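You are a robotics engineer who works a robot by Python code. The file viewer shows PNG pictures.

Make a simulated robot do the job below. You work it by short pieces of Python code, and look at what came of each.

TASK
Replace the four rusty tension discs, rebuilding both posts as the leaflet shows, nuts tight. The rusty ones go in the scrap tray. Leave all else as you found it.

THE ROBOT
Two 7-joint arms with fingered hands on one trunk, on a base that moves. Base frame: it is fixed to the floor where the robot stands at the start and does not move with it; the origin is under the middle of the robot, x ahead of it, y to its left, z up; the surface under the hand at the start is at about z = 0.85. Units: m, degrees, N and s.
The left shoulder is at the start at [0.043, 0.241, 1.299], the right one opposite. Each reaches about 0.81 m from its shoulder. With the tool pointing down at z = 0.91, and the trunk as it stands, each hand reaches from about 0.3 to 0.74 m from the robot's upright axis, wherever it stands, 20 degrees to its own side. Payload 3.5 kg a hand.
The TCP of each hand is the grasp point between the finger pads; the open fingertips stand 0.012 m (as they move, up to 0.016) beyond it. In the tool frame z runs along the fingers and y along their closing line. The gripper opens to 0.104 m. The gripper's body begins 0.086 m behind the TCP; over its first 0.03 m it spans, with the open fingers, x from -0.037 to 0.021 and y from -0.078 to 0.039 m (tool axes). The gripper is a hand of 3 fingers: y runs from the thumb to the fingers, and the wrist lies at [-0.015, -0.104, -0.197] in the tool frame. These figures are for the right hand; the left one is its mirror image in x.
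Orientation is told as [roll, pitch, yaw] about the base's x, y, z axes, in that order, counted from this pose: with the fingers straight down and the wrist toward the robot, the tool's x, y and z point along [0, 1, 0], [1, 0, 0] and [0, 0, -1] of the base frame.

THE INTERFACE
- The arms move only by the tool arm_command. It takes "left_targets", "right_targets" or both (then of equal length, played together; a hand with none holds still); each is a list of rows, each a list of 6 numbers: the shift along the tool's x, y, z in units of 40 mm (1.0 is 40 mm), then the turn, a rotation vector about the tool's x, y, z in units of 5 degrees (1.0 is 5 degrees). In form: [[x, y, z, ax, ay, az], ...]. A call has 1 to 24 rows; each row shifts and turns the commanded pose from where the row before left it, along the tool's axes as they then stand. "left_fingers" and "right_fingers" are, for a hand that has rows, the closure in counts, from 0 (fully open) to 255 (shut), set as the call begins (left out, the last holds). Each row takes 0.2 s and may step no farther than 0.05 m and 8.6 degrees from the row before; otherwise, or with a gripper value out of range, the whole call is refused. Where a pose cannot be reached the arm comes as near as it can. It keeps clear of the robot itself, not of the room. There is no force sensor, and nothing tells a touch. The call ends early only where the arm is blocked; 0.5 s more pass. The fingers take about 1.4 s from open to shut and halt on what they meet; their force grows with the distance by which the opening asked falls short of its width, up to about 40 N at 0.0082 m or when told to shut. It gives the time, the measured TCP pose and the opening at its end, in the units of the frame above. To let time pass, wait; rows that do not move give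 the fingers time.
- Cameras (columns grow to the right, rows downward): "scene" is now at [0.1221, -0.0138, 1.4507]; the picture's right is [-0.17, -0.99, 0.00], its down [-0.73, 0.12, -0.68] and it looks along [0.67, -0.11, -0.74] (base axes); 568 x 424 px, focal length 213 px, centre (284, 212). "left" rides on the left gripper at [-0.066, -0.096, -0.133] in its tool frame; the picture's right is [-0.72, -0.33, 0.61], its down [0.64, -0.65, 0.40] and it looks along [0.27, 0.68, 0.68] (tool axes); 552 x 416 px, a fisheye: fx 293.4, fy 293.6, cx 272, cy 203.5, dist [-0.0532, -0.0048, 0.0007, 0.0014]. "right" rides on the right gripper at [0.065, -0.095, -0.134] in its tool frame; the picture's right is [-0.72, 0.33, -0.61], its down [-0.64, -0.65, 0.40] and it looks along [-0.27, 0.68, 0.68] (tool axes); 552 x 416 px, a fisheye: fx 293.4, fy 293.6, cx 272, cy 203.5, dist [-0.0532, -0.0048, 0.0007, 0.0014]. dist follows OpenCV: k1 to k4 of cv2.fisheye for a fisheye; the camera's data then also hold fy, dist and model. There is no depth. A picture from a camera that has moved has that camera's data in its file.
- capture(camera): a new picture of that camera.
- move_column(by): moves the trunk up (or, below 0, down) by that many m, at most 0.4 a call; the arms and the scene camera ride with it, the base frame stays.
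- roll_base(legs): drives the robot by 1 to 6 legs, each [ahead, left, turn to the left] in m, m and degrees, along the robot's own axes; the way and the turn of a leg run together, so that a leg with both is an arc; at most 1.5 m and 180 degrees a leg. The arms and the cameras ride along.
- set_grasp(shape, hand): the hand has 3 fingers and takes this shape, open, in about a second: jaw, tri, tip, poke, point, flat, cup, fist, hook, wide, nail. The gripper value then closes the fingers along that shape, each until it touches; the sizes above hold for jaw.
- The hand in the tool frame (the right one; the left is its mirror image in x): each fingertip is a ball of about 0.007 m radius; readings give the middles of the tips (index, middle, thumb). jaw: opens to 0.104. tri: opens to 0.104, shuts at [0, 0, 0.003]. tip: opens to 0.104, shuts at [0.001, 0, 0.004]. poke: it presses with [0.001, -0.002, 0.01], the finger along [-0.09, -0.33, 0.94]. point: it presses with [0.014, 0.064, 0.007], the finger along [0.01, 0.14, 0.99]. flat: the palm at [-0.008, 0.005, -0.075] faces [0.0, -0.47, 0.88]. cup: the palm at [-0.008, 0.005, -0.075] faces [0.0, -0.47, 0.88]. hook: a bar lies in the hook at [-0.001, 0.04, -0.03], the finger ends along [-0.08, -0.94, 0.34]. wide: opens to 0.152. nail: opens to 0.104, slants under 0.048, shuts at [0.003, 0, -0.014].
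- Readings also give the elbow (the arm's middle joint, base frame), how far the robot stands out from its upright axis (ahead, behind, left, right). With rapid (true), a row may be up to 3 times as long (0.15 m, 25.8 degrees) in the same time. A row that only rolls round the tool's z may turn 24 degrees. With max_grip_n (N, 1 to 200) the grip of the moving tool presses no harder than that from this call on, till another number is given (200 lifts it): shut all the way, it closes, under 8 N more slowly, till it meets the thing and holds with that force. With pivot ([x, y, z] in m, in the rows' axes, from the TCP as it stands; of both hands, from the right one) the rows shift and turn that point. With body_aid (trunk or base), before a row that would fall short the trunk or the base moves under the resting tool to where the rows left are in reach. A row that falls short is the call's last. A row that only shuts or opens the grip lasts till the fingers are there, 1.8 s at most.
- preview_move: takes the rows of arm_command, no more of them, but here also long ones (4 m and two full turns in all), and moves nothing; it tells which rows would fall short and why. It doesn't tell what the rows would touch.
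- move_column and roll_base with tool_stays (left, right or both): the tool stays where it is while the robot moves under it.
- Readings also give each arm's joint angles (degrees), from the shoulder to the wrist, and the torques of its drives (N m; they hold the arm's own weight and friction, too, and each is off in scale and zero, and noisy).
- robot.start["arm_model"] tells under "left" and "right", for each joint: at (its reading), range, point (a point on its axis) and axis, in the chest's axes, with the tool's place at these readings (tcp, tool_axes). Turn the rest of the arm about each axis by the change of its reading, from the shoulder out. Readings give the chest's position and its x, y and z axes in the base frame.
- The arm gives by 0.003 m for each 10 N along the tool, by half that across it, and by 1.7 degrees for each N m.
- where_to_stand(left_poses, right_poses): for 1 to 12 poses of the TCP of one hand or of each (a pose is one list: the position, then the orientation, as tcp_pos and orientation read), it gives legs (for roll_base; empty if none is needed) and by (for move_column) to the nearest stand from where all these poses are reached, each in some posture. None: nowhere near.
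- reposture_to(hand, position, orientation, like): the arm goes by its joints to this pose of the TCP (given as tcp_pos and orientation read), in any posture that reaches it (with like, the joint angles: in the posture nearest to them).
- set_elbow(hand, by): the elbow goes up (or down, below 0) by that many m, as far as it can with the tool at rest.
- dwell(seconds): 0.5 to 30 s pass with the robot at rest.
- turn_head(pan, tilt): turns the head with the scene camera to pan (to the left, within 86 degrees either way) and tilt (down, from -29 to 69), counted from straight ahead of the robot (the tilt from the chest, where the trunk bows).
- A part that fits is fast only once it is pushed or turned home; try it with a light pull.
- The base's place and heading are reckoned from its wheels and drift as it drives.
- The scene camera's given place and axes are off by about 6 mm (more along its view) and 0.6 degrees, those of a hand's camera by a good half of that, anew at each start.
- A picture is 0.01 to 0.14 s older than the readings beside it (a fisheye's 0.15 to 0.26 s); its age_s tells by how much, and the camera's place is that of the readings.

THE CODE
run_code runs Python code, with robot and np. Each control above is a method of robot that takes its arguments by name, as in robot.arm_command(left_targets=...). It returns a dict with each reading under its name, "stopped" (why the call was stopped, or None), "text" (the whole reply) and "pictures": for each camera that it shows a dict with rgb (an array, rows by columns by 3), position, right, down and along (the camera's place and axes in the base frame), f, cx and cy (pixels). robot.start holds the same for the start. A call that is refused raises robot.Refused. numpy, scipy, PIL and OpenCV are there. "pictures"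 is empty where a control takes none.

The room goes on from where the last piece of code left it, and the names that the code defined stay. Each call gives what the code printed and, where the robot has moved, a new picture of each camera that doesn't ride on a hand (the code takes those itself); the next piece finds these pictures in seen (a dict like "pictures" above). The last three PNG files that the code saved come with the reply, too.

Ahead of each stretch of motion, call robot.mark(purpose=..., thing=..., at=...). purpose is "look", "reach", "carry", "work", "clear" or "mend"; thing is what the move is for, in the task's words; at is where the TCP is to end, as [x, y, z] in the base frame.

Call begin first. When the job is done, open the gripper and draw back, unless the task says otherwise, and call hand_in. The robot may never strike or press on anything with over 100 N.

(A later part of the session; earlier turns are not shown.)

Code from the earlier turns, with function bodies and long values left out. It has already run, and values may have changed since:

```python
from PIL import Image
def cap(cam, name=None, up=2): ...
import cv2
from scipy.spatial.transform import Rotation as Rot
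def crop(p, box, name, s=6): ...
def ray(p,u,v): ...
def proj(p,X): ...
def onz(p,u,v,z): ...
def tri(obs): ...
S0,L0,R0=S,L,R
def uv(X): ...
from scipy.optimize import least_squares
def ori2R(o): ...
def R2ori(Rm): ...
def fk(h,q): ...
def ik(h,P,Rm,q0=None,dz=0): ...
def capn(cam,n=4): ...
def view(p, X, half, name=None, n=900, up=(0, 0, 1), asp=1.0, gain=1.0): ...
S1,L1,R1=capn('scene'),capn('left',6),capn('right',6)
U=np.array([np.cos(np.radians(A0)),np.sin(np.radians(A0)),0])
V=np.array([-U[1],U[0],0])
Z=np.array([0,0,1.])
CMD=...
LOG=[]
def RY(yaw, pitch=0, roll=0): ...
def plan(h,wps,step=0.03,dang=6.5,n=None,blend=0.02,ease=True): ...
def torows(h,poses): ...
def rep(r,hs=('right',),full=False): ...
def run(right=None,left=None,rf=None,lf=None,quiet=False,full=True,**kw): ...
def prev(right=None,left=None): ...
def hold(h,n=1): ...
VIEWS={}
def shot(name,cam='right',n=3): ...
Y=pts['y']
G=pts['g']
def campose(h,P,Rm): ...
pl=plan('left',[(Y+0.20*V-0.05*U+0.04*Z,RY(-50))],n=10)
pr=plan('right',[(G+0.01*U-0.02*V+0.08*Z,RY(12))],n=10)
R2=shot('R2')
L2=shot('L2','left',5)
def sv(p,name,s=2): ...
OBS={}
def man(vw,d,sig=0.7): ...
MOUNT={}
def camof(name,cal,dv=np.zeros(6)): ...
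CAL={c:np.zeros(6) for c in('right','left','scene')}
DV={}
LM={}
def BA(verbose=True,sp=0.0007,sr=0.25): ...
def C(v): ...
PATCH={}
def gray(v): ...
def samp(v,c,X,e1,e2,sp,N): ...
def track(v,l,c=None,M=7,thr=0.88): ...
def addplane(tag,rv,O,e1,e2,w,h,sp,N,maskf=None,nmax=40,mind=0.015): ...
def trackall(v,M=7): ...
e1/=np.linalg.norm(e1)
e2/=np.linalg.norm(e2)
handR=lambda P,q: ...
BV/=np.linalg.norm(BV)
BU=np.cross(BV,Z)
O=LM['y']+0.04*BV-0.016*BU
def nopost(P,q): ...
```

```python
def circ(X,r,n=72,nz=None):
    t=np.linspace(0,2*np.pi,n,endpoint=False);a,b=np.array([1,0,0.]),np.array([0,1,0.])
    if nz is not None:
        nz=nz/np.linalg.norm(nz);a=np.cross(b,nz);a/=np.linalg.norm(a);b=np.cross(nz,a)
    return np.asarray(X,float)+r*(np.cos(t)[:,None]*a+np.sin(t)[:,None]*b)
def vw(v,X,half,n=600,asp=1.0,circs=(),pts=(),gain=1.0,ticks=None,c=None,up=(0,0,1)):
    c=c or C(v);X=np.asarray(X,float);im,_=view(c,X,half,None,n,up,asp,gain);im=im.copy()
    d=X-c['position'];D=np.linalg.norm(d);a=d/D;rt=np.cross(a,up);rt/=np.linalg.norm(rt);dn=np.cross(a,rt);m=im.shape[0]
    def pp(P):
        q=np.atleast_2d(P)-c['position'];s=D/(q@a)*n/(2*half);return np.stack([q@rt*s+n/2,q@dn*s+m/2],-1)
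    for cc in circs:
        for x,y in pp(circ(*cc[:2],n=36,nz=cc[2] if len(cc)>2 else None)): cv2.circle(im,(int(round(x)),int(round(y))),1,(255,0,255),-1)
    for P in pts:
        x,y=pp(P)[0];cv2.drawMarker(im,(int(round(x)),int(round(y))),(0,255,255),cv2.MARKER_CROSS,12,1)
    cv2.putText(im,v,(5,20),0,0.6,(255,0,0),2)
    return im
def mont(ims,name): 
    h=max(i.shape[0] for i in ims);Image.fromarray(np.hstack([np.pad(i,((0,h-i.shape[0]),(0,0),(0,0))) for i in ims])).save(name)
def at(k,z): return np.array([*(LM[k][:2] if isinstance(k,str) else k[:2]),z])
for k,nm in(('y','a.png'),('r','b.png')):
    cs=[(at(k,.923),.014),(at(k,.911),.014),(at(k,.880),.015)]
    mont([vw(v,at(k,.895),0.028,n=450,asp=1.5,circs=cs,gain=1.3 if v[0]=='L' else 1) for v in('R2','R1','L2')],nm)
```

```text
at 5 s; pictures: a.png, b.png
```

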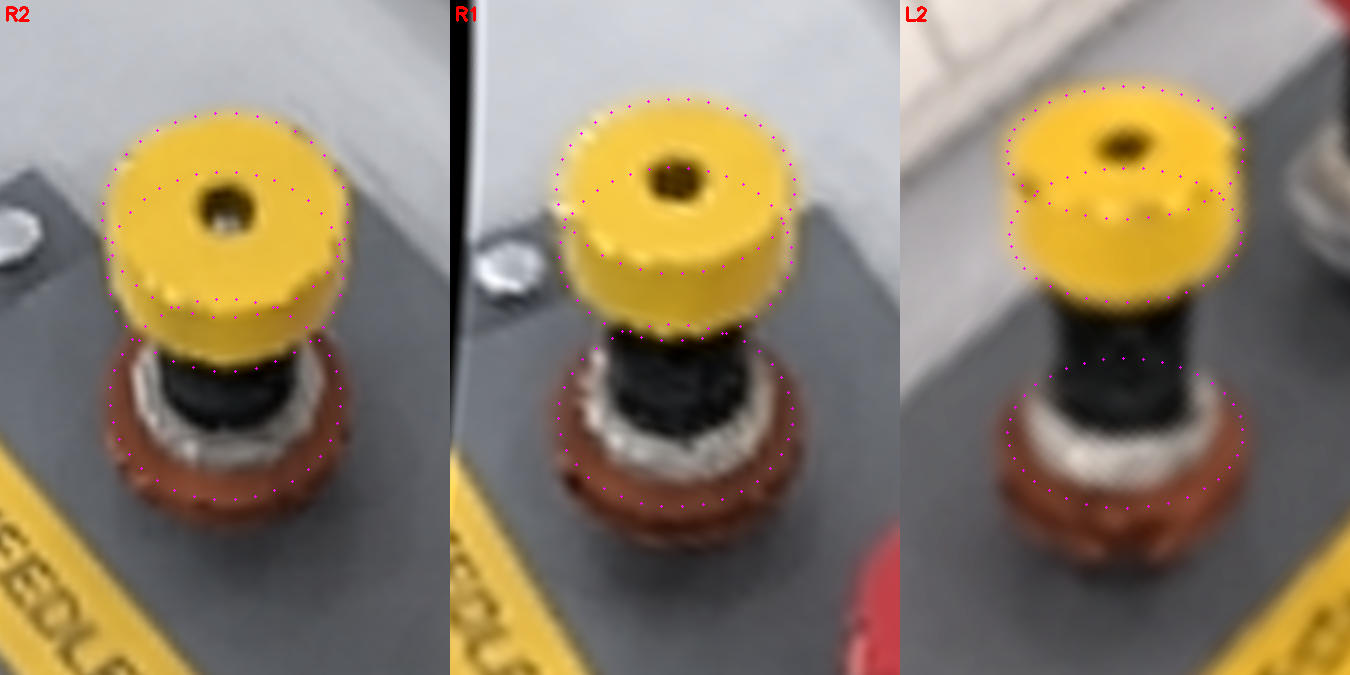

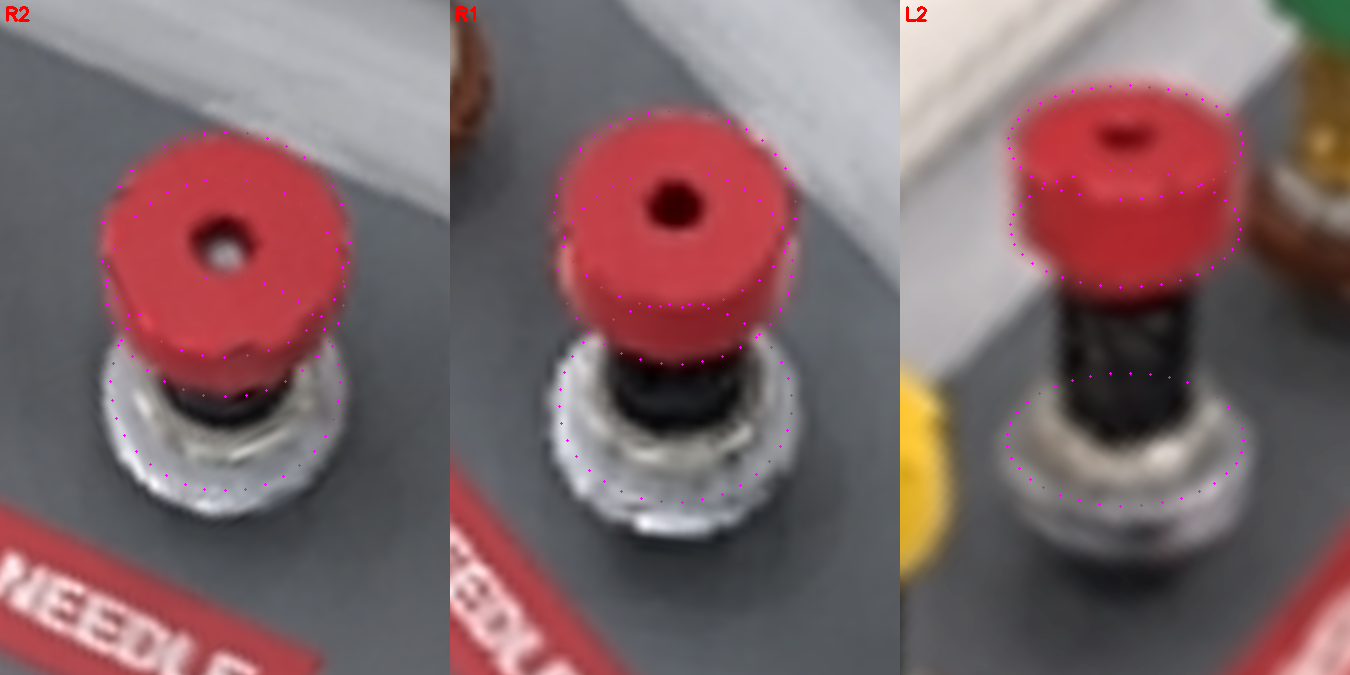

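```python
pr=plan('right',[(at('y',0.975)-0.01*BV,RY(-18)),(at('y',0.945),RY(-20))],blend=0.025)
prev(right=pr)
robot.mark(purpose="reach",thing="yellow nut",at=pr[-1][0].tolist())
r=run(right=pr,rf=130)
def look(name,cam='right',ba=True,verbose=False):
    shot(name,cam,3 if cam!='left' else 5)
    n=trackall(name,M=9)
    if ba: BA(False);n=trackall(name);BA(verbose)
    print(name,'landmarks',n,'dv',(DV.get(name,np.zeros(6))[:3]*1e3).round(1),np.degrees(DV.get(name,np.zeros(6))[3:]).round(2))
look('R3',verbose=True);look('L3','left')
def tipsW(v,tips):
    P,Rm=VIEWS[v]['cmd'];dv=DV.get(v,np.zeros(6));return P+dv[:3]+np.array(tips)@(Rot.from_rotvec(dv[3:]).as_matrix()@Rm).T
T=tipsW('R3',r['right_fingertips'])
def balls(v,T,rad=0.007): return [(t,rad,t-C(v)['position']) for t in T]
mont([vw('R3',at('y',.935),0.05,n=750,circs=balls('R3',T)+[(at('y',.923),.014)]),vw('L3',at('y',.935),0.05,n=750,circs=balls('L3',T),gain=1.2)],'a.png')
sv(VIEWS['R3'],'b.png');print(LM['y'])
```

```text
every row is in reach
right fingertips at the last pose, as now bent (base frame): [[0.789, 0.077, 0.942], [0.779, 0.064, 0.942], [0.726, 0.115, 0.943]]
right t 7.2 tcp [0.7551, 0.0924, 0.946] err mm [-2.  -2.1  1. ] deg [0.1 0.1 0.4] gap 0.0494 stopped None
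  tips [[0.0066, 0.0317, 0.0038], [-0.0106, 0.0322, 0.0042], [0.0012, -0.0324, 0.003]] 
  q [52.4, -12.6, -72.7, 74.3, 5.5, -101.7, 88.7] tq [10.62, -4.37, 2.11, 4.16, -0.49, 0.0, 0.02] chest [0.3131, 0.1188, 1.3008]
right mm [-2.9  2.5  2.2] deg [ 0.24 -0.09  0.14] sd [1.4 1.5 2.7] [0.23 0.2  0.2 ]
left mm [ 3.9 -2.9 -3. ] deg [-0.14 -0.16 -0.03] sd [1.5 1.5 2.7] [0.21 0.23 0.22]
scene mm [-8.9 -0.6 -2.9] deg [-0.32 -0.09 -0.41] sd [3.5 3.4 3.8] [0.36 0.28 0.19]
L1 57 med px 0.08 dv [-0.1 -0.   0.2] [ 0.03  0.11 -0.  ]
L2 48 med px 0.08 dv [ 0.1  0.1 -0.1] [-0.11 -0.05  0.03]
R1 52 med px 0.06 dv [-0.2  0.2  0.3] [ 0.1  -0.15  0.06]
R2 62 med px 0.07 dv [ 0.2 -0.1 -0.7] [ 0.11  0.15 -0.22]
R3 45 med px 0.05 dv [-0.  -0.2  0.4] [-0.16  0.    0.2 ]
S1 48 med px 0.22 dv [0. 0. 0.] [0. 0. 0.]
R3 landmarks 45 dv [-0.  -0.2  0.4] [-0.16  0.    0.2 ]
L3 landmarks 41 dv [0.1 0.1 0.1] [-0.06 -0.03  0.12]
[0.7571 0.0942 0.9227]
at 7 s; pictures: scene, a.png, b.png
```

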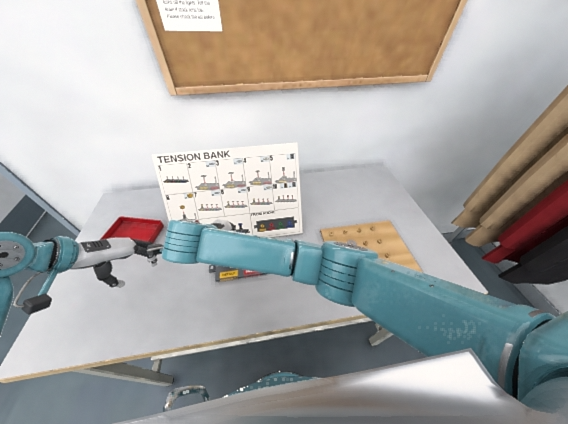

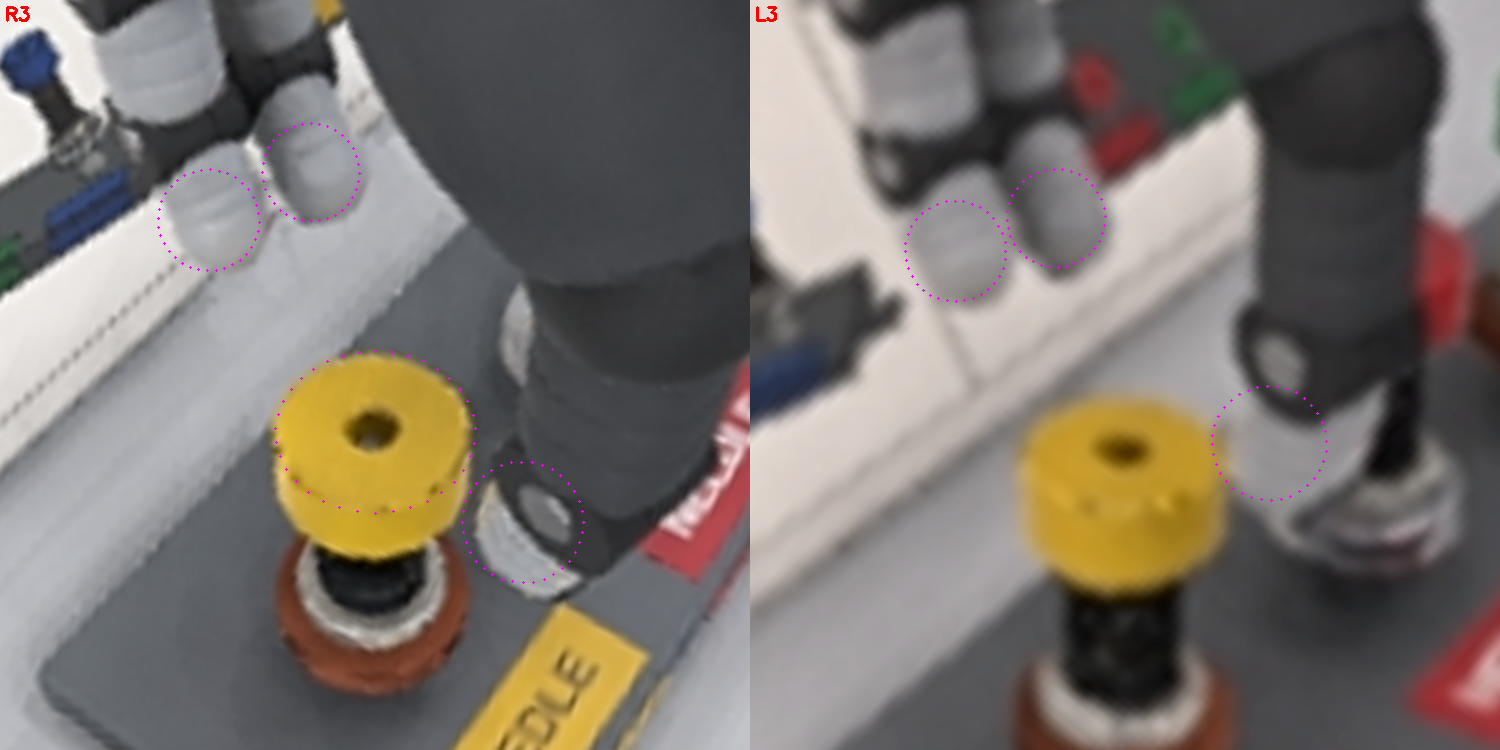

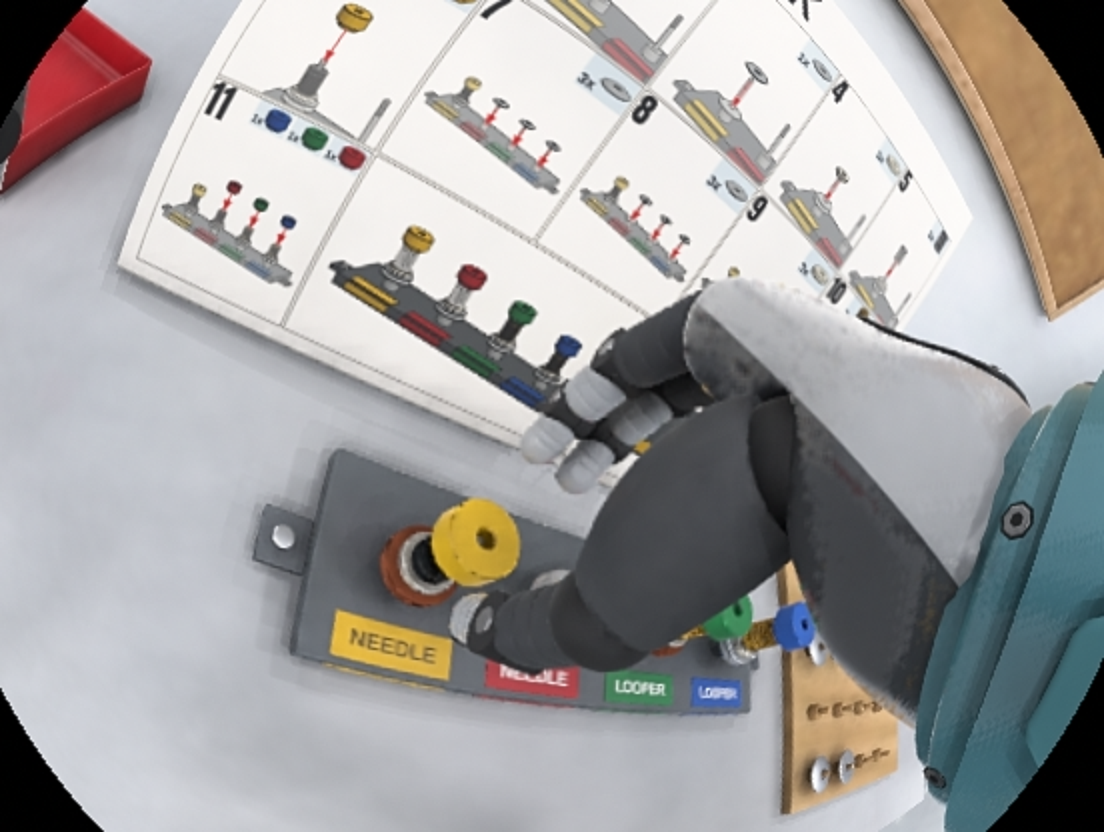

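```python
GP=np.array([-0.0015,0.001,0.0035])
def gp(X,Rm,g=None): return (np.asarray(X,float)-Rm@(GP if g is None else g),Rm)
PY=LM['y'].copy()
robot.mark(purpose="reach",thing="yellow nut",at=gp(at(PY,0.917),RY(-20))[0].tolist())
r=run(right=plan('right',[gp(at(PY,0.917),RY(-20))],step=0.01),rf=150)
robot.mark(purpose="work",thing="yellow nut",at=CMD['right'][0].tolist())
r=run(right=hold('right'),rf=255,max_grip_n=25)
look('R4');look('L4','left')
T=tipsW('R4',r['right_fingertips'])
mont([vw('R4',at('y',.917),0.04,n=750,circs=balls('R4',T)+[(at('y',.923),.014)]),vw('L4',at('y',.917),0.04,n=750,circs=balls('L4',T),gain=1.2)],'a.png')
def turn(h,X,y0,y1,dz=0,d=8.0,g=None):
    n=int(np.ceil(abs(y1-y0)/d))+1;w=np.ones(n);w[0]=w[-1]=.5;f=np.cumsum(w)/w.sum()
    return [gp(np.asarray(X)+Z*dz*k,RY(y0+(y1-y0)*k),g) for k in f]
prev(right=turn('right',at(PY,.917),-20,100))
```

```text
right t 8.5 tcp [0.7568, 0.0957, 0.9204] err mm [-0.3 -0.3 -0.1] deg [-0.2  0.  -0.1] gap 0.0409 stopped None
  tips [[0.0056, 0.0286, 0.0046], [-0.0104, 0.0288, 0.0041], [-0.0004, -0.0285, 0.0023]] 
  q [56.8, -12.4, -81.5, 69.8, 13.8, -97.0, 96.4] tq [11.44, -3.91, 2.29, 3.49, -0.45, -0.2, 0.09] chest [0.3141, 0.1179, 1.2981]
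right t 10.0 tcp [0.7573, 0.0955, 0.9203] err mm [ 0.2 -0.5 -0.2] deg [-0.2  0.1 -0.1] gap 0.0194 stopped None
  tips [[0.0067, 0.0163, 0.0043], [-0.0102, 0.0166, 0.0039], [0.0009, -0.0179, 0.0036]] 
  q [56.8, -12.4, -81.4, 69.8, 13.7, -97.0, 96.4] tq [11.4, -4.81, 2.29, 3.61, -0.25, -0.5, -0.01] chest [0.3142, 0.1178, 1.2981]
R4 landmarks 47 dv [ 0.9  0.7 -0.2] [-0.03 -0.06 -0.13]
L4 landmarks 38 dv [-0.1  0.1 -0.1] [-0.04  0.01  0.11]
every row is in reach
right fingertips at the last pose, as now bent (base frame): [[0.75, 0.109, 0.917], [0.767, 0.107, 0.917], [0.752, 0.074, 0.918]]
at 10 s; pictures: scene, a.png
```

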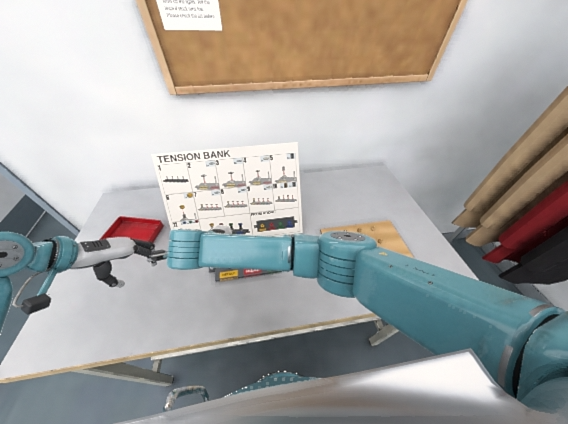

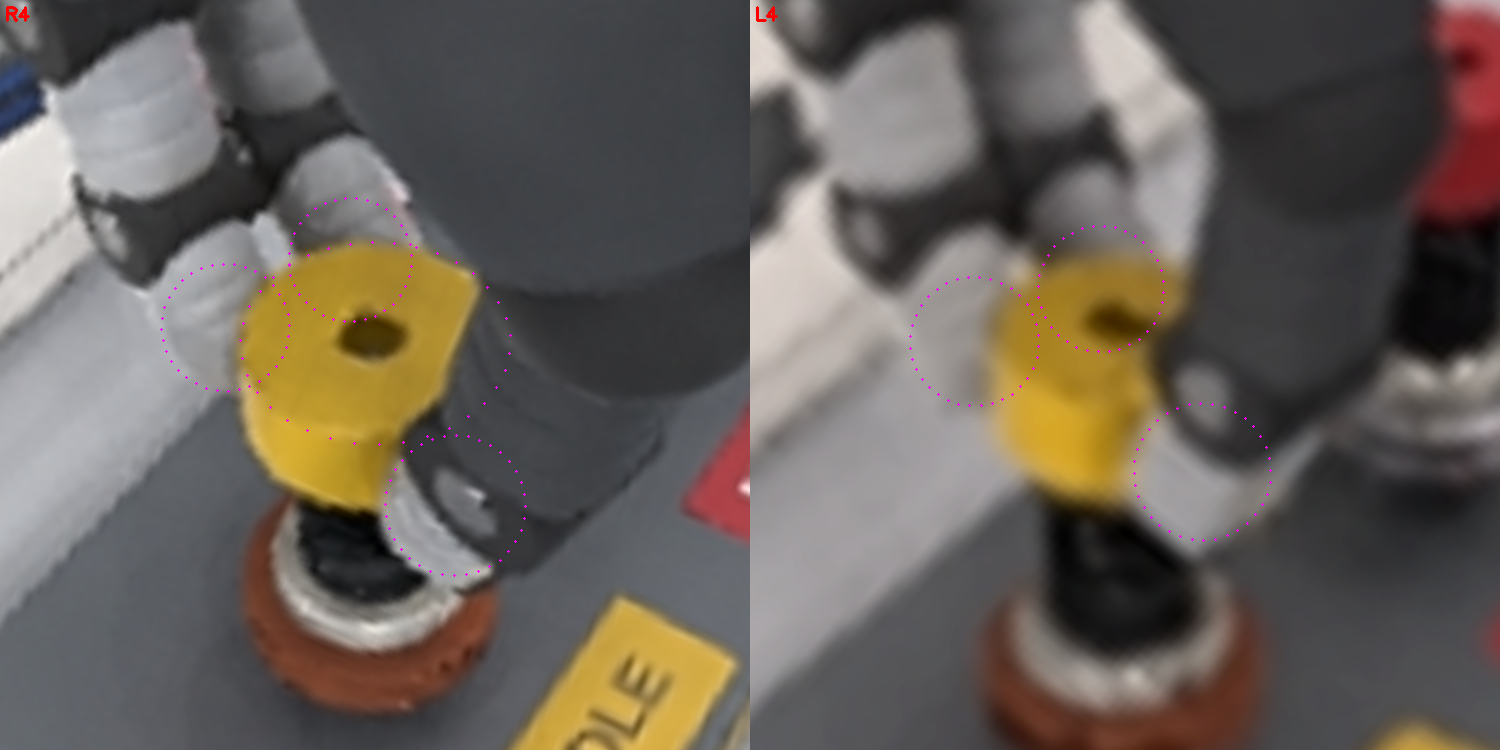

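```python
r=run(right=turn('right',at(PY,.917),-20,100,dz=0.0004))
look('R5',verbose=True);look('L5','left')
T=tipsW('R5',r['right_fingertips'])
mont([vw('R5',at('y',.917),0.04,n=750,circs=balls('R5',T)+[(at('y',.923),.014)]),vw('L5',at('y',.917),0.04,n=750,circs=balls('L5',T)+[(at('y',.923),.014)],gain=1.2)],'a.png')
sv(VIEWS['R5'],'b.png');print(LM['y'])
```

```text
right t 13.6 tcp [0.7548, 0.0939, 0.9212] err mm [-0.7  0.6  0.3] deg [ 0.3  0.3 -0.1] gap 0.0183 stopped None
  tips [[0.0046, 0.0182, 0.0036], [-0.0123, 0.0162, 0.0041], [0.0011, -0.0165, 0.001]] 
  q [70.0, 2.0, -87.2, 58.6, 98.6, -53.9, -53.9] tq [15.21, 0.12, 3.52, 0.14, -0.01, 0.02, -0.09] chest [0.3132, 0.1181, 1.2997]
right mm [-1.2  3.1  2.1] deg [0.18 0.11 0.37] sd [0.6 0.7 2.7] [0.16 0.14 0.14]
left mm [ 4.  -2.6 -3. ] deg [-0.14 -0.32 -0.13] sd [1.  0.9 2.7] [0.16 0.18 0.16]
scene mm [-7.8 -0.2 -3.9] deg [-0.26 -0.13 -0.46] sd [3.2 3.2 3.7] [0.34 0.27 0.14]
L1 57 med px 0.08 dv [-0.1  0.1  0.2] [-0.01  0.14 -0.08]
L2 48 med px 0.08 dv [ 0.1 -0.1 -0.1] [-0.08 -0.06 -0.07]
L3 41 med px 0.09 dv [ 0.  -0.   0.1] [-0.04 -0.06  0.1 ]
L4 38 med px 0.07 dv [-0.1  0.1 -0.1] [-0.03 -0.02  0.12]
R1 52 med px 0.06 dv [-0.2  0.3  0.2] [ 0.08 -0.1   0.37]
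R2 62 med px 0.07 dv [ 0.2 -0.5 -0.7] [0.05 0.19 0.09]
R3 45 med px 0.05 dv [-0.8 -0.6  0.6] [-0.15  0.03  0.5 ]
R4 47 med px 0.07 dv [ 0.9  0.7 -0.2] [-0.01 -0.06  0.15]
R5 16 med px 0.13 dv [-0.1  0.  -0. ] [ 0.11  0.05 -1.19]
S1 48 med px 0.22 dv [0. 0. 0.] [0. 0. 0.]
R5 landmarks 16 dv [-0.1  0.  -0. ] [ 0.11  0.05 -1.19]
L5 landmarks 38 dv [-0.3  0.2  0.1] [-0.03 -0.05  0.1 ]
[0.7576 0.0945 0.9239]
at 14 s; pictures: scene, a.png, b.png
```

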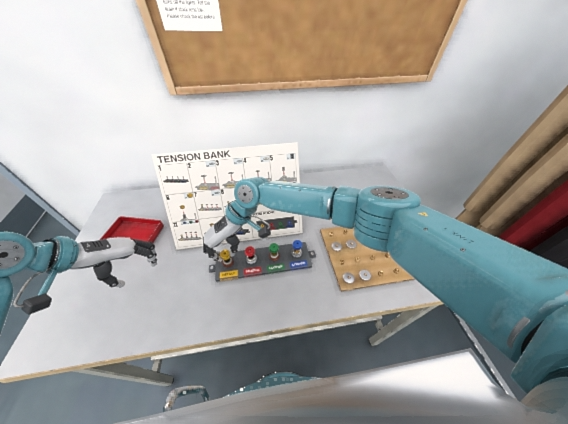

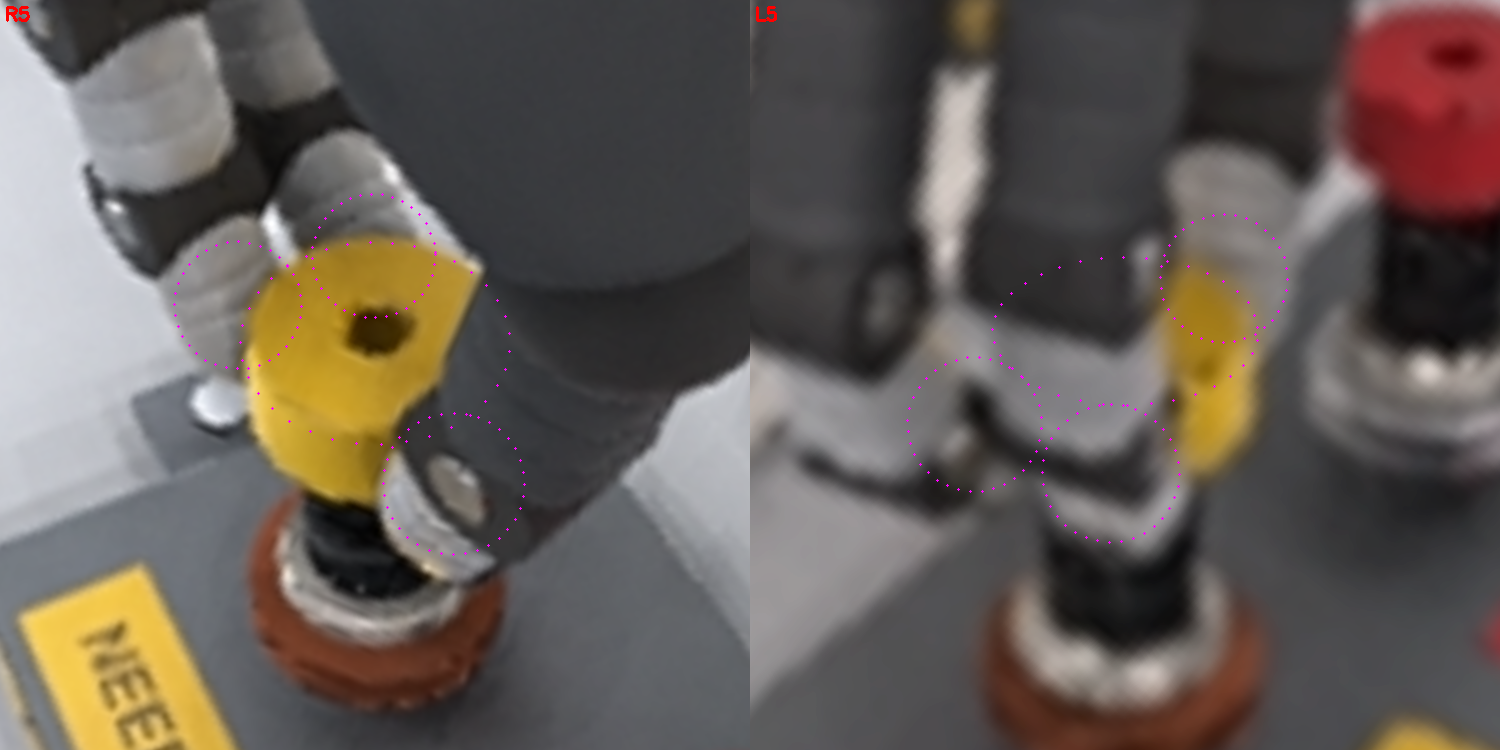

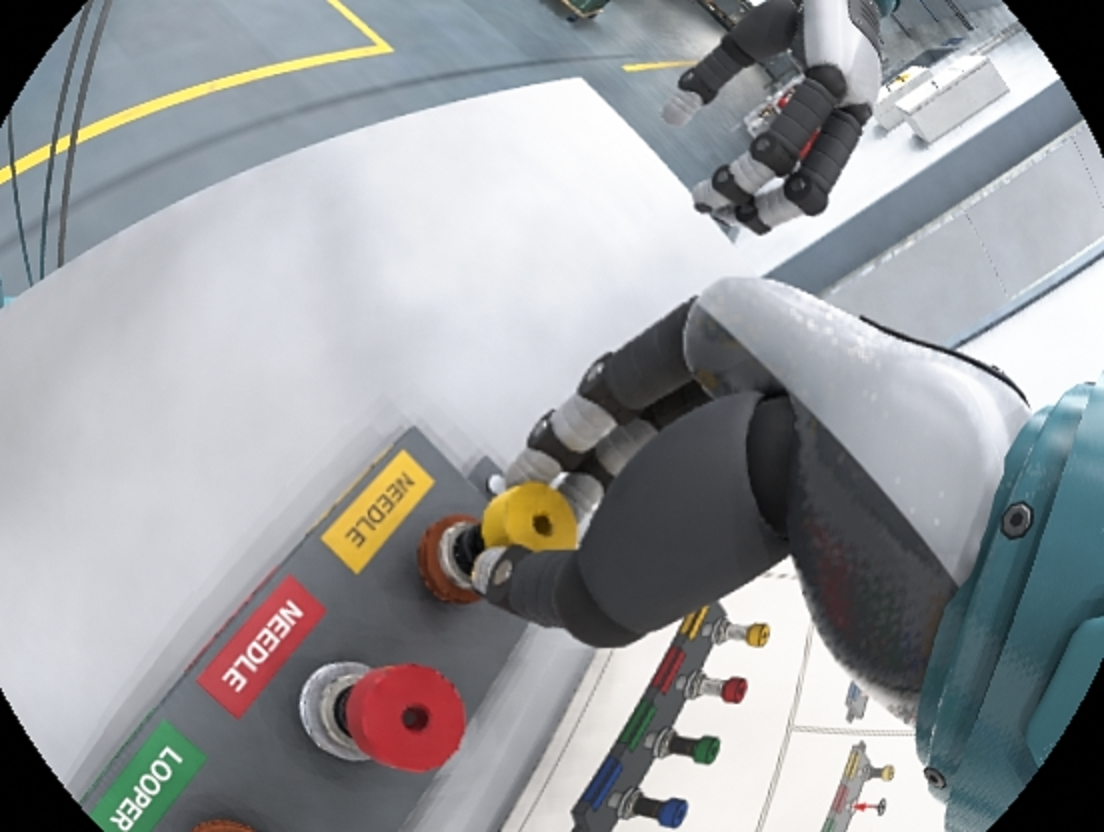

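```python
def turn(h,X,y0,y1,dz=0,d=8.0,g=None):
    n=int(np.ceil(abs(y1-y0)/d))+1;w=np.ones(n);w[0]=w[-1]=.5;f=np.cumsum(w)/w.sum()
    return [gp(np.asarray(X)+Z*dz*k,RY(y0+(y1-y0)*k),g) for k in f]
def roll(h,deg,d=16,dz=0,pre=0,g=None,f=None,quiet=False,**kw):
    # pure roll about the grip point (yaw + = anticlockwise from above)
    g=GP if g is None else g
    n=int(np.ceil(abs(deg)/d))+1;w=np.ones(n);w[0]=w[-1]=.5;w/=w.sum()
    rows=[[0,0,0,0,0,0]]*pre+[[0,0,float(-dz*k/0.04),0,0,float(-deg*k/5)] for k in w]
    a={h+'_targets':rows,'pivot':[float(x) for x in g]};a.update(kw)
    if f is not None: a[h+'_fingers']=f
    r=robot.arm_command(**a)
    P,Rm=CMD[h];X=P+Rm@g-Rm[:,2]*dz;R2_=Rm@Rot.from_rotvec([0,0,-np.radians(deg)]).as_matrix();CMD[h]=[X-R2_@g,R2_]
    LOG.append(({h:[CMD[h][0].copy(),CMD[h][1].copy()] for h in CMD},{k:v for k,v in r.items() if k!='pictures'}))
    if r['stopped']: print('STOPPED',r['text'])
    if not quiet: rep(r,[h],True)
    return r
r=roll('right',-120,pre=2,f=163)
look('R6');look('L6','left')
cs=[(at('y',.9235),.014),(at('y',.9115),.014)]
mont([vw(v,at('y',.912),0.025,n=500,circs=cs) for v in('R3','R4','R6')],'a.png')
mont([vw(v,at('y',.912),0.025,n=500,circs=cs,gain=1.2) for v in('L2','L3','L6')],'b.png')
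```

```text
right t 17.0 tcp [0.7575, 0.095, 0.923] err mm [ 0.4 -1.   2.1] deg [ 0.1  0.1 -0.2] gap 0.0393 stopped None
  tips [[0.0058, 0.0263, 0.0041], [-0.0112, 0.0258, 0.0047], [0.0002, -0.0269, 0.0034]] 
  q [59.9, -11.9, -85.1, 70.0, 18.6, -96.1, 99.4] tq [11.77, -4.32, 2.18, 2.48, -0.44, -0.3, 0.01] chest [0.3135, 0.1179, 1.2996]
R6 landmarks 47 dv [ 0.5 -0.1  0.9] [ 0.28 -0.12  1.11]
L6 landmarks 38 dv [-0.2  0.1 -0. ] [-0.   -0.03  0.08]
at 17 s; pictures: scene, a.png, b.png
```

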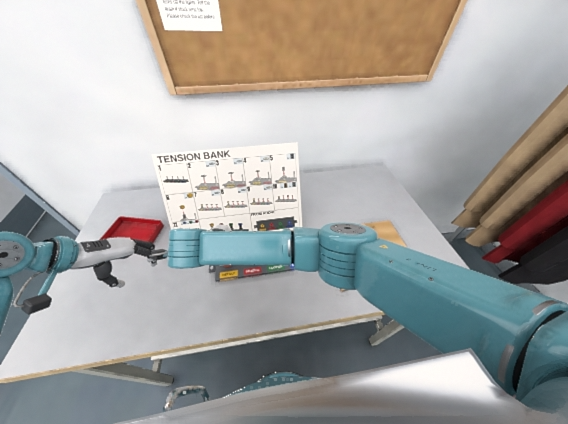

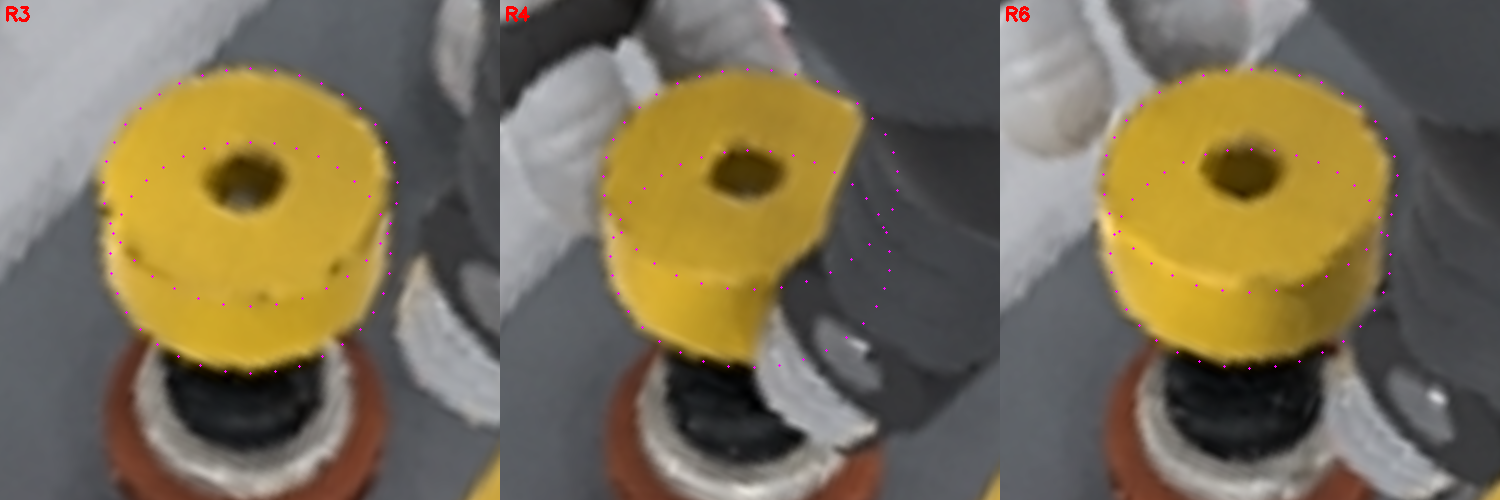

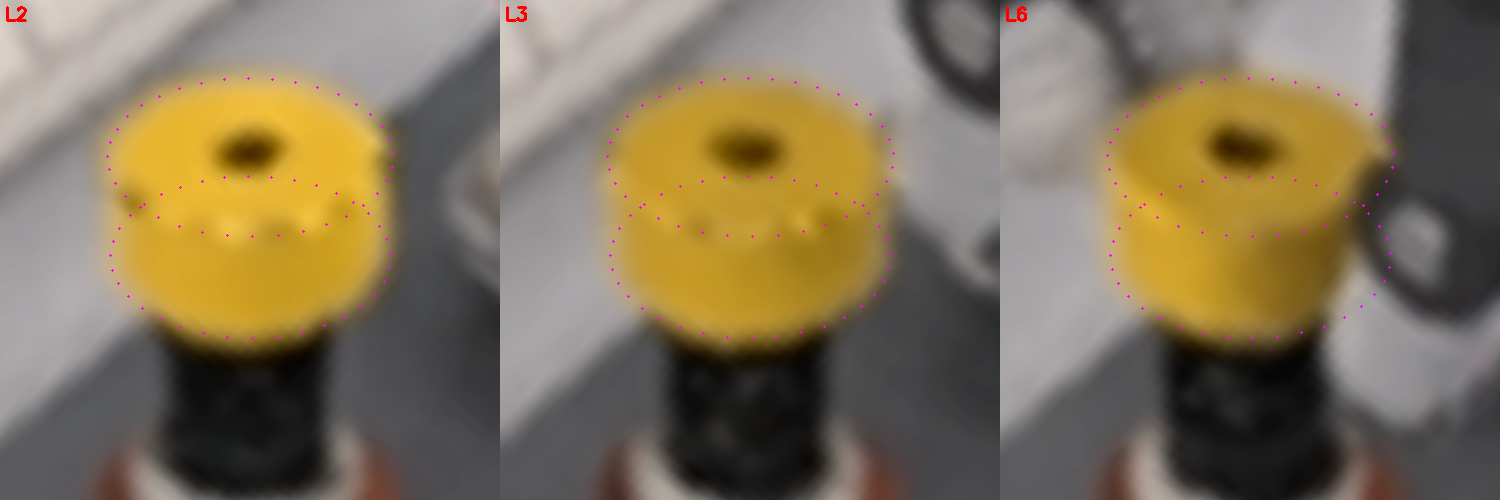

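```python
def holez(v,X,z0,rad=0.0058):
    c=C(v);w=proj(c,at(X,z0));g=VIEWS[v]['rgb'].astype(np.float32).max(2)
    for _ in range(4):
        P=onz(c,*w,z0);a=np.arange(-rad,rad+1e-9,0.0002);gx,gy=np.meshgrid(a,a);m=np.hypot(gx,gy)
        q=proj(c,P+np.stack([gx,gy,0*gx],-1)).astype(np.float32);im=cv2.remap(g,q[...,0],q[...,1],cv2.INTER_CUBIC)
        bg=np.median(im[(m>rad*.85)&(m<rad)]);wt=np.clip(bg*0.9-im,0,None)*(m<rad)
        w=proj(c,P+[np.sum(gx*wt)/wt.sum(),np.sum(gy*wt)/wt.sum(),0])
    d=ray(c,*w);t=((X[:2]-c['position'][:2])@d[:2])/(d[:2]@d[:2]);Q=c['position']+t*d
    return Q,w
for v in('L2','L3','L6','R3','R4','R5','R6'): print(v,*holez(v,LM['y'],.9235))
PY=LM['y'].copy()
def grip(h,N): return run(**{h:hold(h)},**{h[0]+'f':255},max_grip_n=N,quiet=True)
r=grip('right',20)
r=roll('right',135,d=10,dz=0.0006)
look('R7',ba=False)
r=roll('right',-135,pre=2,f=163,d=18)
look('R8');look('L8','left')
for v in('L8','R7','R8'): print(v,*holez(v,LM['y'],.9245))
cs=[(at('y',.9235),.014),(at('y',.9115),.014)]
mont([vw(v,at('y',.912),0.025,n=500,circs=cs) for v in('R7','R8','L8')],'a.png')
```

```text
L2 [0.7576 0.0946 0.9237] [309.4324  94.3649]
L3 [0.7576 0.0946 0.9239] [309.8228  94.0945]
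L6 [0.7583 0.0948 0.9242] [308.8702  94.1637]
R3 [0.7578 0.0946 0.9238] [242.7228 269.2721]
R4 [0.7579 0.0947 0.9236] [270.1733 261.5119]
R5 [0.7578 0.0943 0.924 ] [270.8766 262.0961]
R6 [0.758  0.0947 0.9241] [267.7196 261.5172]
right t 21.8 tcp [0.7558, 0.0929, 0.9224] err mm [ 0.1 -0.   0.9] deg [ 0.5 -0.  -0.1] gap 0.0204 stopped None
  tips [[0.006, 0.0163, 0.0041], [-0.0124, 0.0165, 0.0039], [0.0003, -0.0168, 0.0016]] 
  q [70.7, -5.2, -84.8, 43.6, 106.0, -65.5, -76.7] tq [13.67, -0.07, 1.49, 0.72, 0.04, -0.54, -0.01] chest [0.3135, 0.1179, 1.2994]
R7 landmarks 20 dv [0. 0. 0.] [0. 0. 0.]
right t 25.3 tcp [0.7556, 0.0923, 0.9216] err mm [-1.5 -3.7  0.1] deg [ 0.2 -0.3  0. ] gap 0.0396 stopped None
  tips [[0.0055, 0.0258, 0.0048], [-0.0116, 0.0257, 0.0046], [0.0, -0.0261, 0.0027]] 
  q [61.0, -11.3, -87.1, 70.6, 20.4, -95.4, 101.0] tq [11.66, -4.21, 2.47, 2.59, -0.44, -0.2, 0.05] chest [0.3134, 0.1172, 1.3005]
R8 landmarks 47 dv [ 0.3 -1.3 -0.5] [ 0.11 -0.19  0.23]
L8 landmarks 38 dv [0.1 0.1 0.1] [-0.02 -0.04  0.07]
L8 [0.7575 0.0946 0.9238] [309.6308  93.889 ]
R7 [0.7574 0.0944 0.9245] [268.6819 260.8399]
R8 [0.7577 0.0946 0.9243] [266.9304 260.8213]
at 25 s; pictures: scene, a.png
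```

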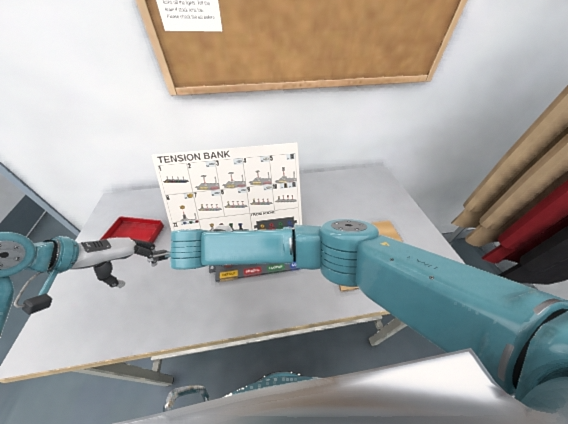

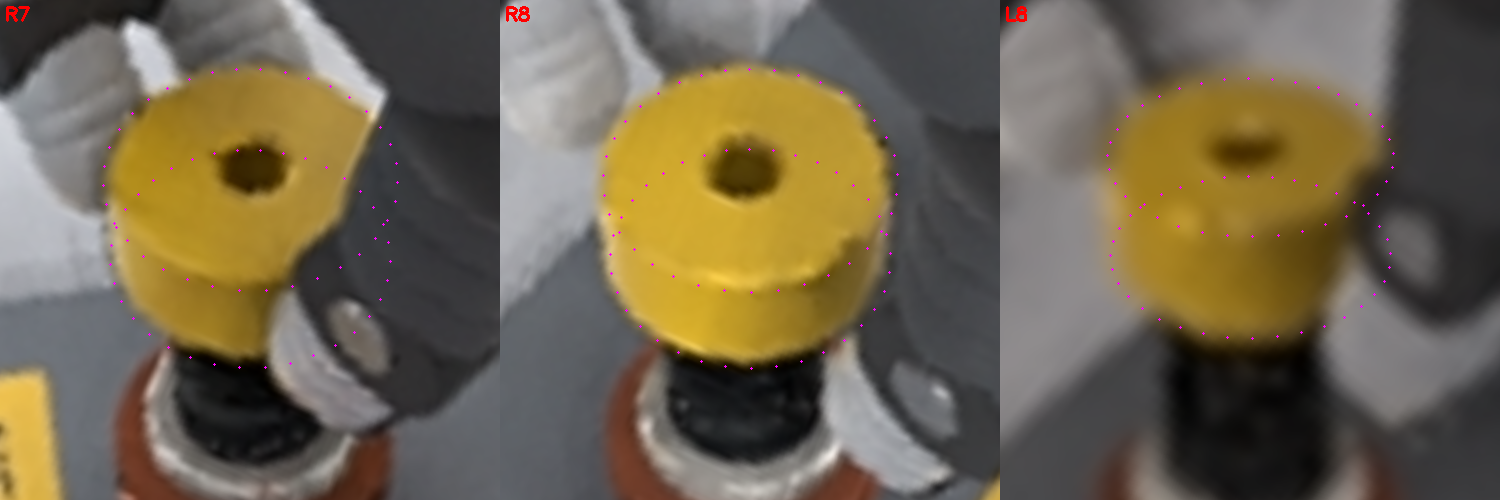

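```python
r=grip('right',15)
r=roll('right',135,d=10,dz=0.0025)
look('R9',ba=False);
def pnp(v,it=2):
    # localise one view against the fixed map
    for k in range(it):
        n=trackall(v,M=9 if k==0 else 5)
        ls=[l for l in LM if (v,l) in OBS]
        if not ls: DV[v]=np.zeros(6);return 0
        X=np.array([LM[l] for l in ls]);o=np.array([OBS[(v,l)][:2] for l in ls])
        def f(d):
            e=(proj(camof(v,CAL,d*1e-3),X)-o)/0.2;nn=np.sum(e**2,1,keepdims=True)/4+1e-12
            return np.r_[(e*np.sqrt(np.log1p(nn)/nn)).ravel(),d[:3]/1.0,d[3:]/np.array([6,6,14.])]
        DV[v]=least_squares(f,DV.get(v,np.zeros(6))*1e3).x*1e-3
    return n
def look(name,cam='right',ba=False,verbose=False):
    shot(name,cam,3 if cam!='left' else 5);DV.pop(name,None)
    n=pnp(name)
    if ba: BA(verbose)
    print(name,'landmarks',n,'dv',(DV.get(name,np.zeros(6))[:3]*1e3).round(1),np.degrees(DV.get(name,np.zeros(6))[3:]).round(2))
pnp('R9');print(DV['R9'],holez('R9',LM['y'],.9255))
mont([vw(v,at('y',.912),0.025,n=500,circs=cs) for v in('R7','R9')],'a.png')
```

```text
right t 30.2 tcp [0.7561, 0.0924, 0.9223] err mm [ 0.4 -0.5 -1.7] deg [ 0.3 -0.4 -0.1] gap 0.0217 stopped None
  tips [[0.006, 0.0176, 0.0044], [-0.0105, 0.0153, 0.0036], [0.0002, -0.0188, 0.0017]] 
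  q [70.9, -5.1, -85.1, 43.9, 106.0, -65.2, -76.6] tq [14.57, -1.85, 2.43, 2.03, 0.96, -1.22, 0.22] chest [0.3151, 0.1178, 1.2998]
R9 landmarks 16 dv [0. 0. 0.] [0. 0. 0.]
[ 0.0026  0.0001 -0.0017  0.0021 -0.0064 -0.0264] (array([0.7576, 0.0943, 0.9249]), array([266.4103, 259.2101]))
at 30 s; pictures: scene, a.png
```

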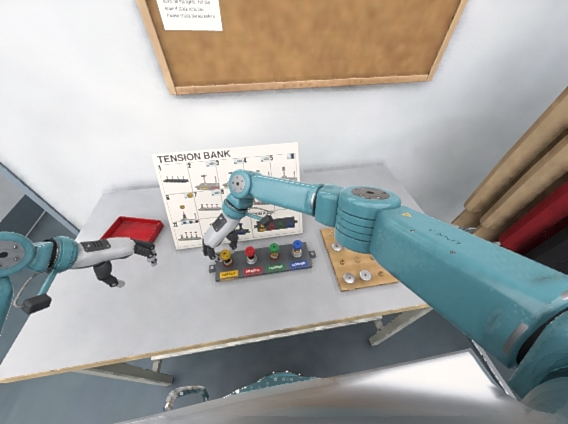

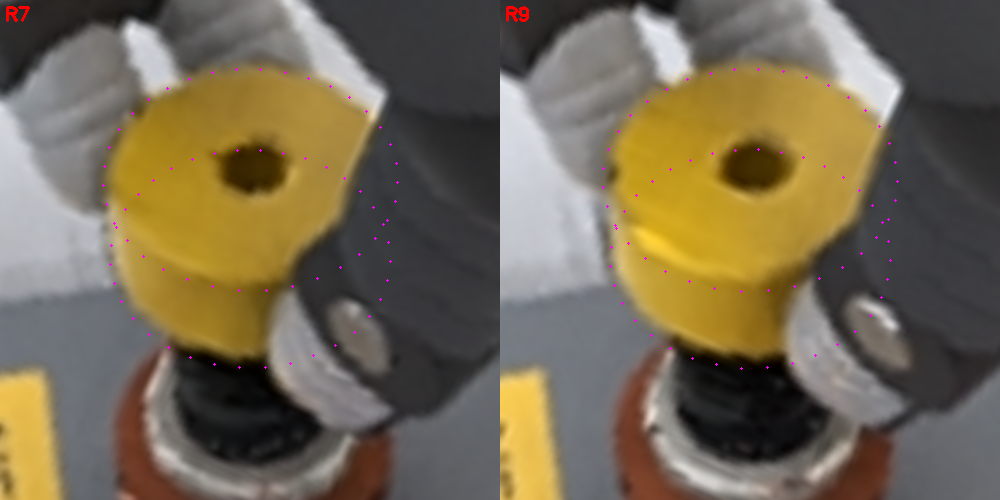

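```python
tot=390;ZT0=0.9238
def gz(h='right'): return (CMD[h][0]+CMD[h][1]@GP)[2]
def unscrew(X,zt0,tot,nmax,tag,pull=0.0016,deg=135,first=False):
    for i in range(nmax):
        if not(first and i==0):
            roll('right',-deg,pre=2,f=163,d=18,dz=zt0-0.0065+tot/360*0.001-gz(),quiet=True)
        grip('right',15)
        r=roll('right',deg,d=11,dz=deg/360*0.001+pull,quiet=True);tot+=deg
        if r['stopped']: break
        v=f'{tag}{tot}';shot(v,n=2);n=pnp(v);Q,w=holez(v,X,zt0+tot/360*.001+.0005)
        ex=(Q[2]-zt0-tot/360*.001)*1e3
        print(tot,n,Q,'excess mm %.2f'%ex,'dv',(DV[v][:3]*1e3).round(1),'gap',r['right_finger_gap'],r['right_joint torques'])
        if ex>0.7 or ex<-0.6: break
    return tot,v
tot,v=unscrew(PY,ZT0,tot,4,'Ry')
mont([vw(v,at('y',.912),0.025,n=500,circs=cs) for v in('R9',v)],'a.png')
```

```text
525 20 [0.7578 0.0944 0.9251] excess mm -0.16 dv [ 0.8  0.  -0.9] gap 0.0201 [14.4, -1.48, 2.22, 1.75, 0.83, -0.98, 0.19]
660 20 [0.7576 0.0945 0.9255] excess mm -0.08 dv [ 0.7  0.  -0.3] gap 0.0181 [14.59, -0.7, 2.73, 1.28, 0.54, -0.74, 0.12]
795 21 [0.7577 0.0945 0.926 ] excess mm -0.02 dv [ 1.8  0.4 -0.1] gap 0.0195 [14.9, -1.14, 2.11, 1.64, 0.69, -0.74, 0.19]
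930 21 [0.7576 0.0945 0.9263] excess mm -0.12 dv [ 0.1  0.5 -0. ] gap 0.0199 [14.8, -0.78, 2.98, 1.05, 0.53, -0.45, 0.03]
at 63 s; pictures: scene, a.png
```

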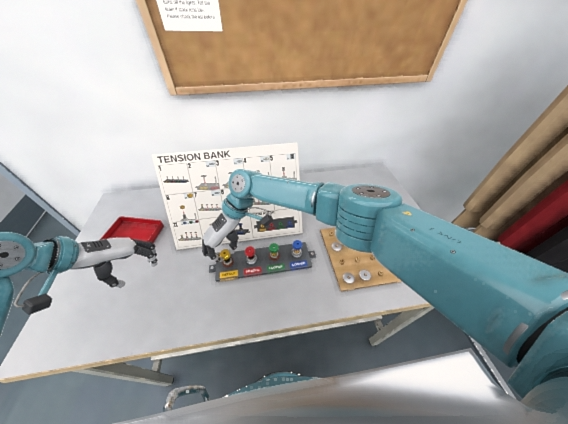

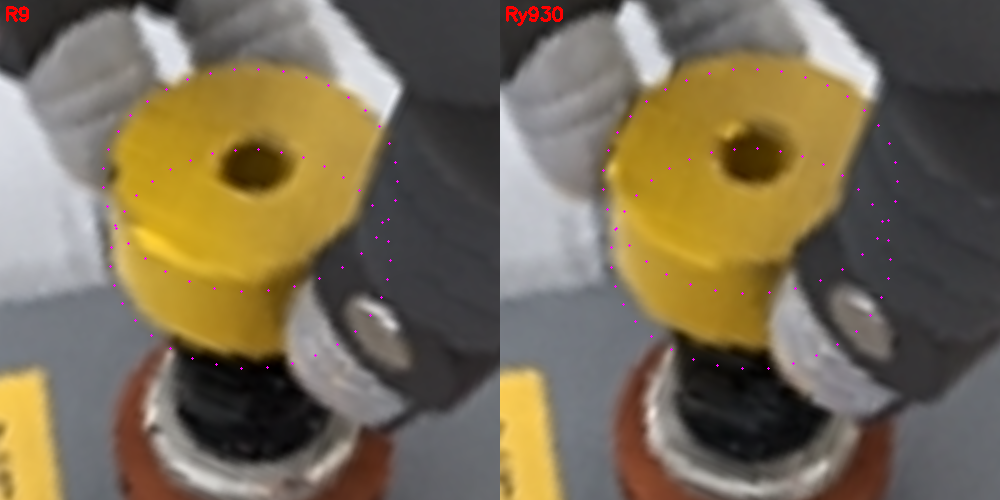

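```python
tot,v=unscrew(PY,ZT0,tot,6,'Ry')
mont([vw(v,at('y',.914),0.025,n=500,circs=cs) for v in('Ry930',v)],'a.png')
```

```text
1065 20 [0.7574 0.0946 0.9266] excess mm -0.11 dv [0.6 0.3 1. ] gap 0.0185 [16.44, -0.54, 3.47, 1.32, 0.58, -0.65, 0.09]
1200 21 [0.7575 0.0946 0.9269] excess mm -0.25 dv [ 0.9 -0.6  1.1] gap 0.0212 [15.26, -2.32, 3.13, 2.29, 1.23, -1.07, 0.24]
1335 21 [0.7576 0.0945 0.9276] excess mm 0.05 dv [1.5 0.  1.4] gap 0.0206 [16.4, -0.99, 3.18, 1.28, 0.77, -0.88, 0.24]
1470 21 [0.7577 0.0944 0.9297] excess mm 1.85 dv [0.  0.5 4.6] gap 0.0201 [14.87, -0.14, 2.08, 0.6, 0.05, -0.24, -0.01]
at 95 s; pictures: scene, a.png
```

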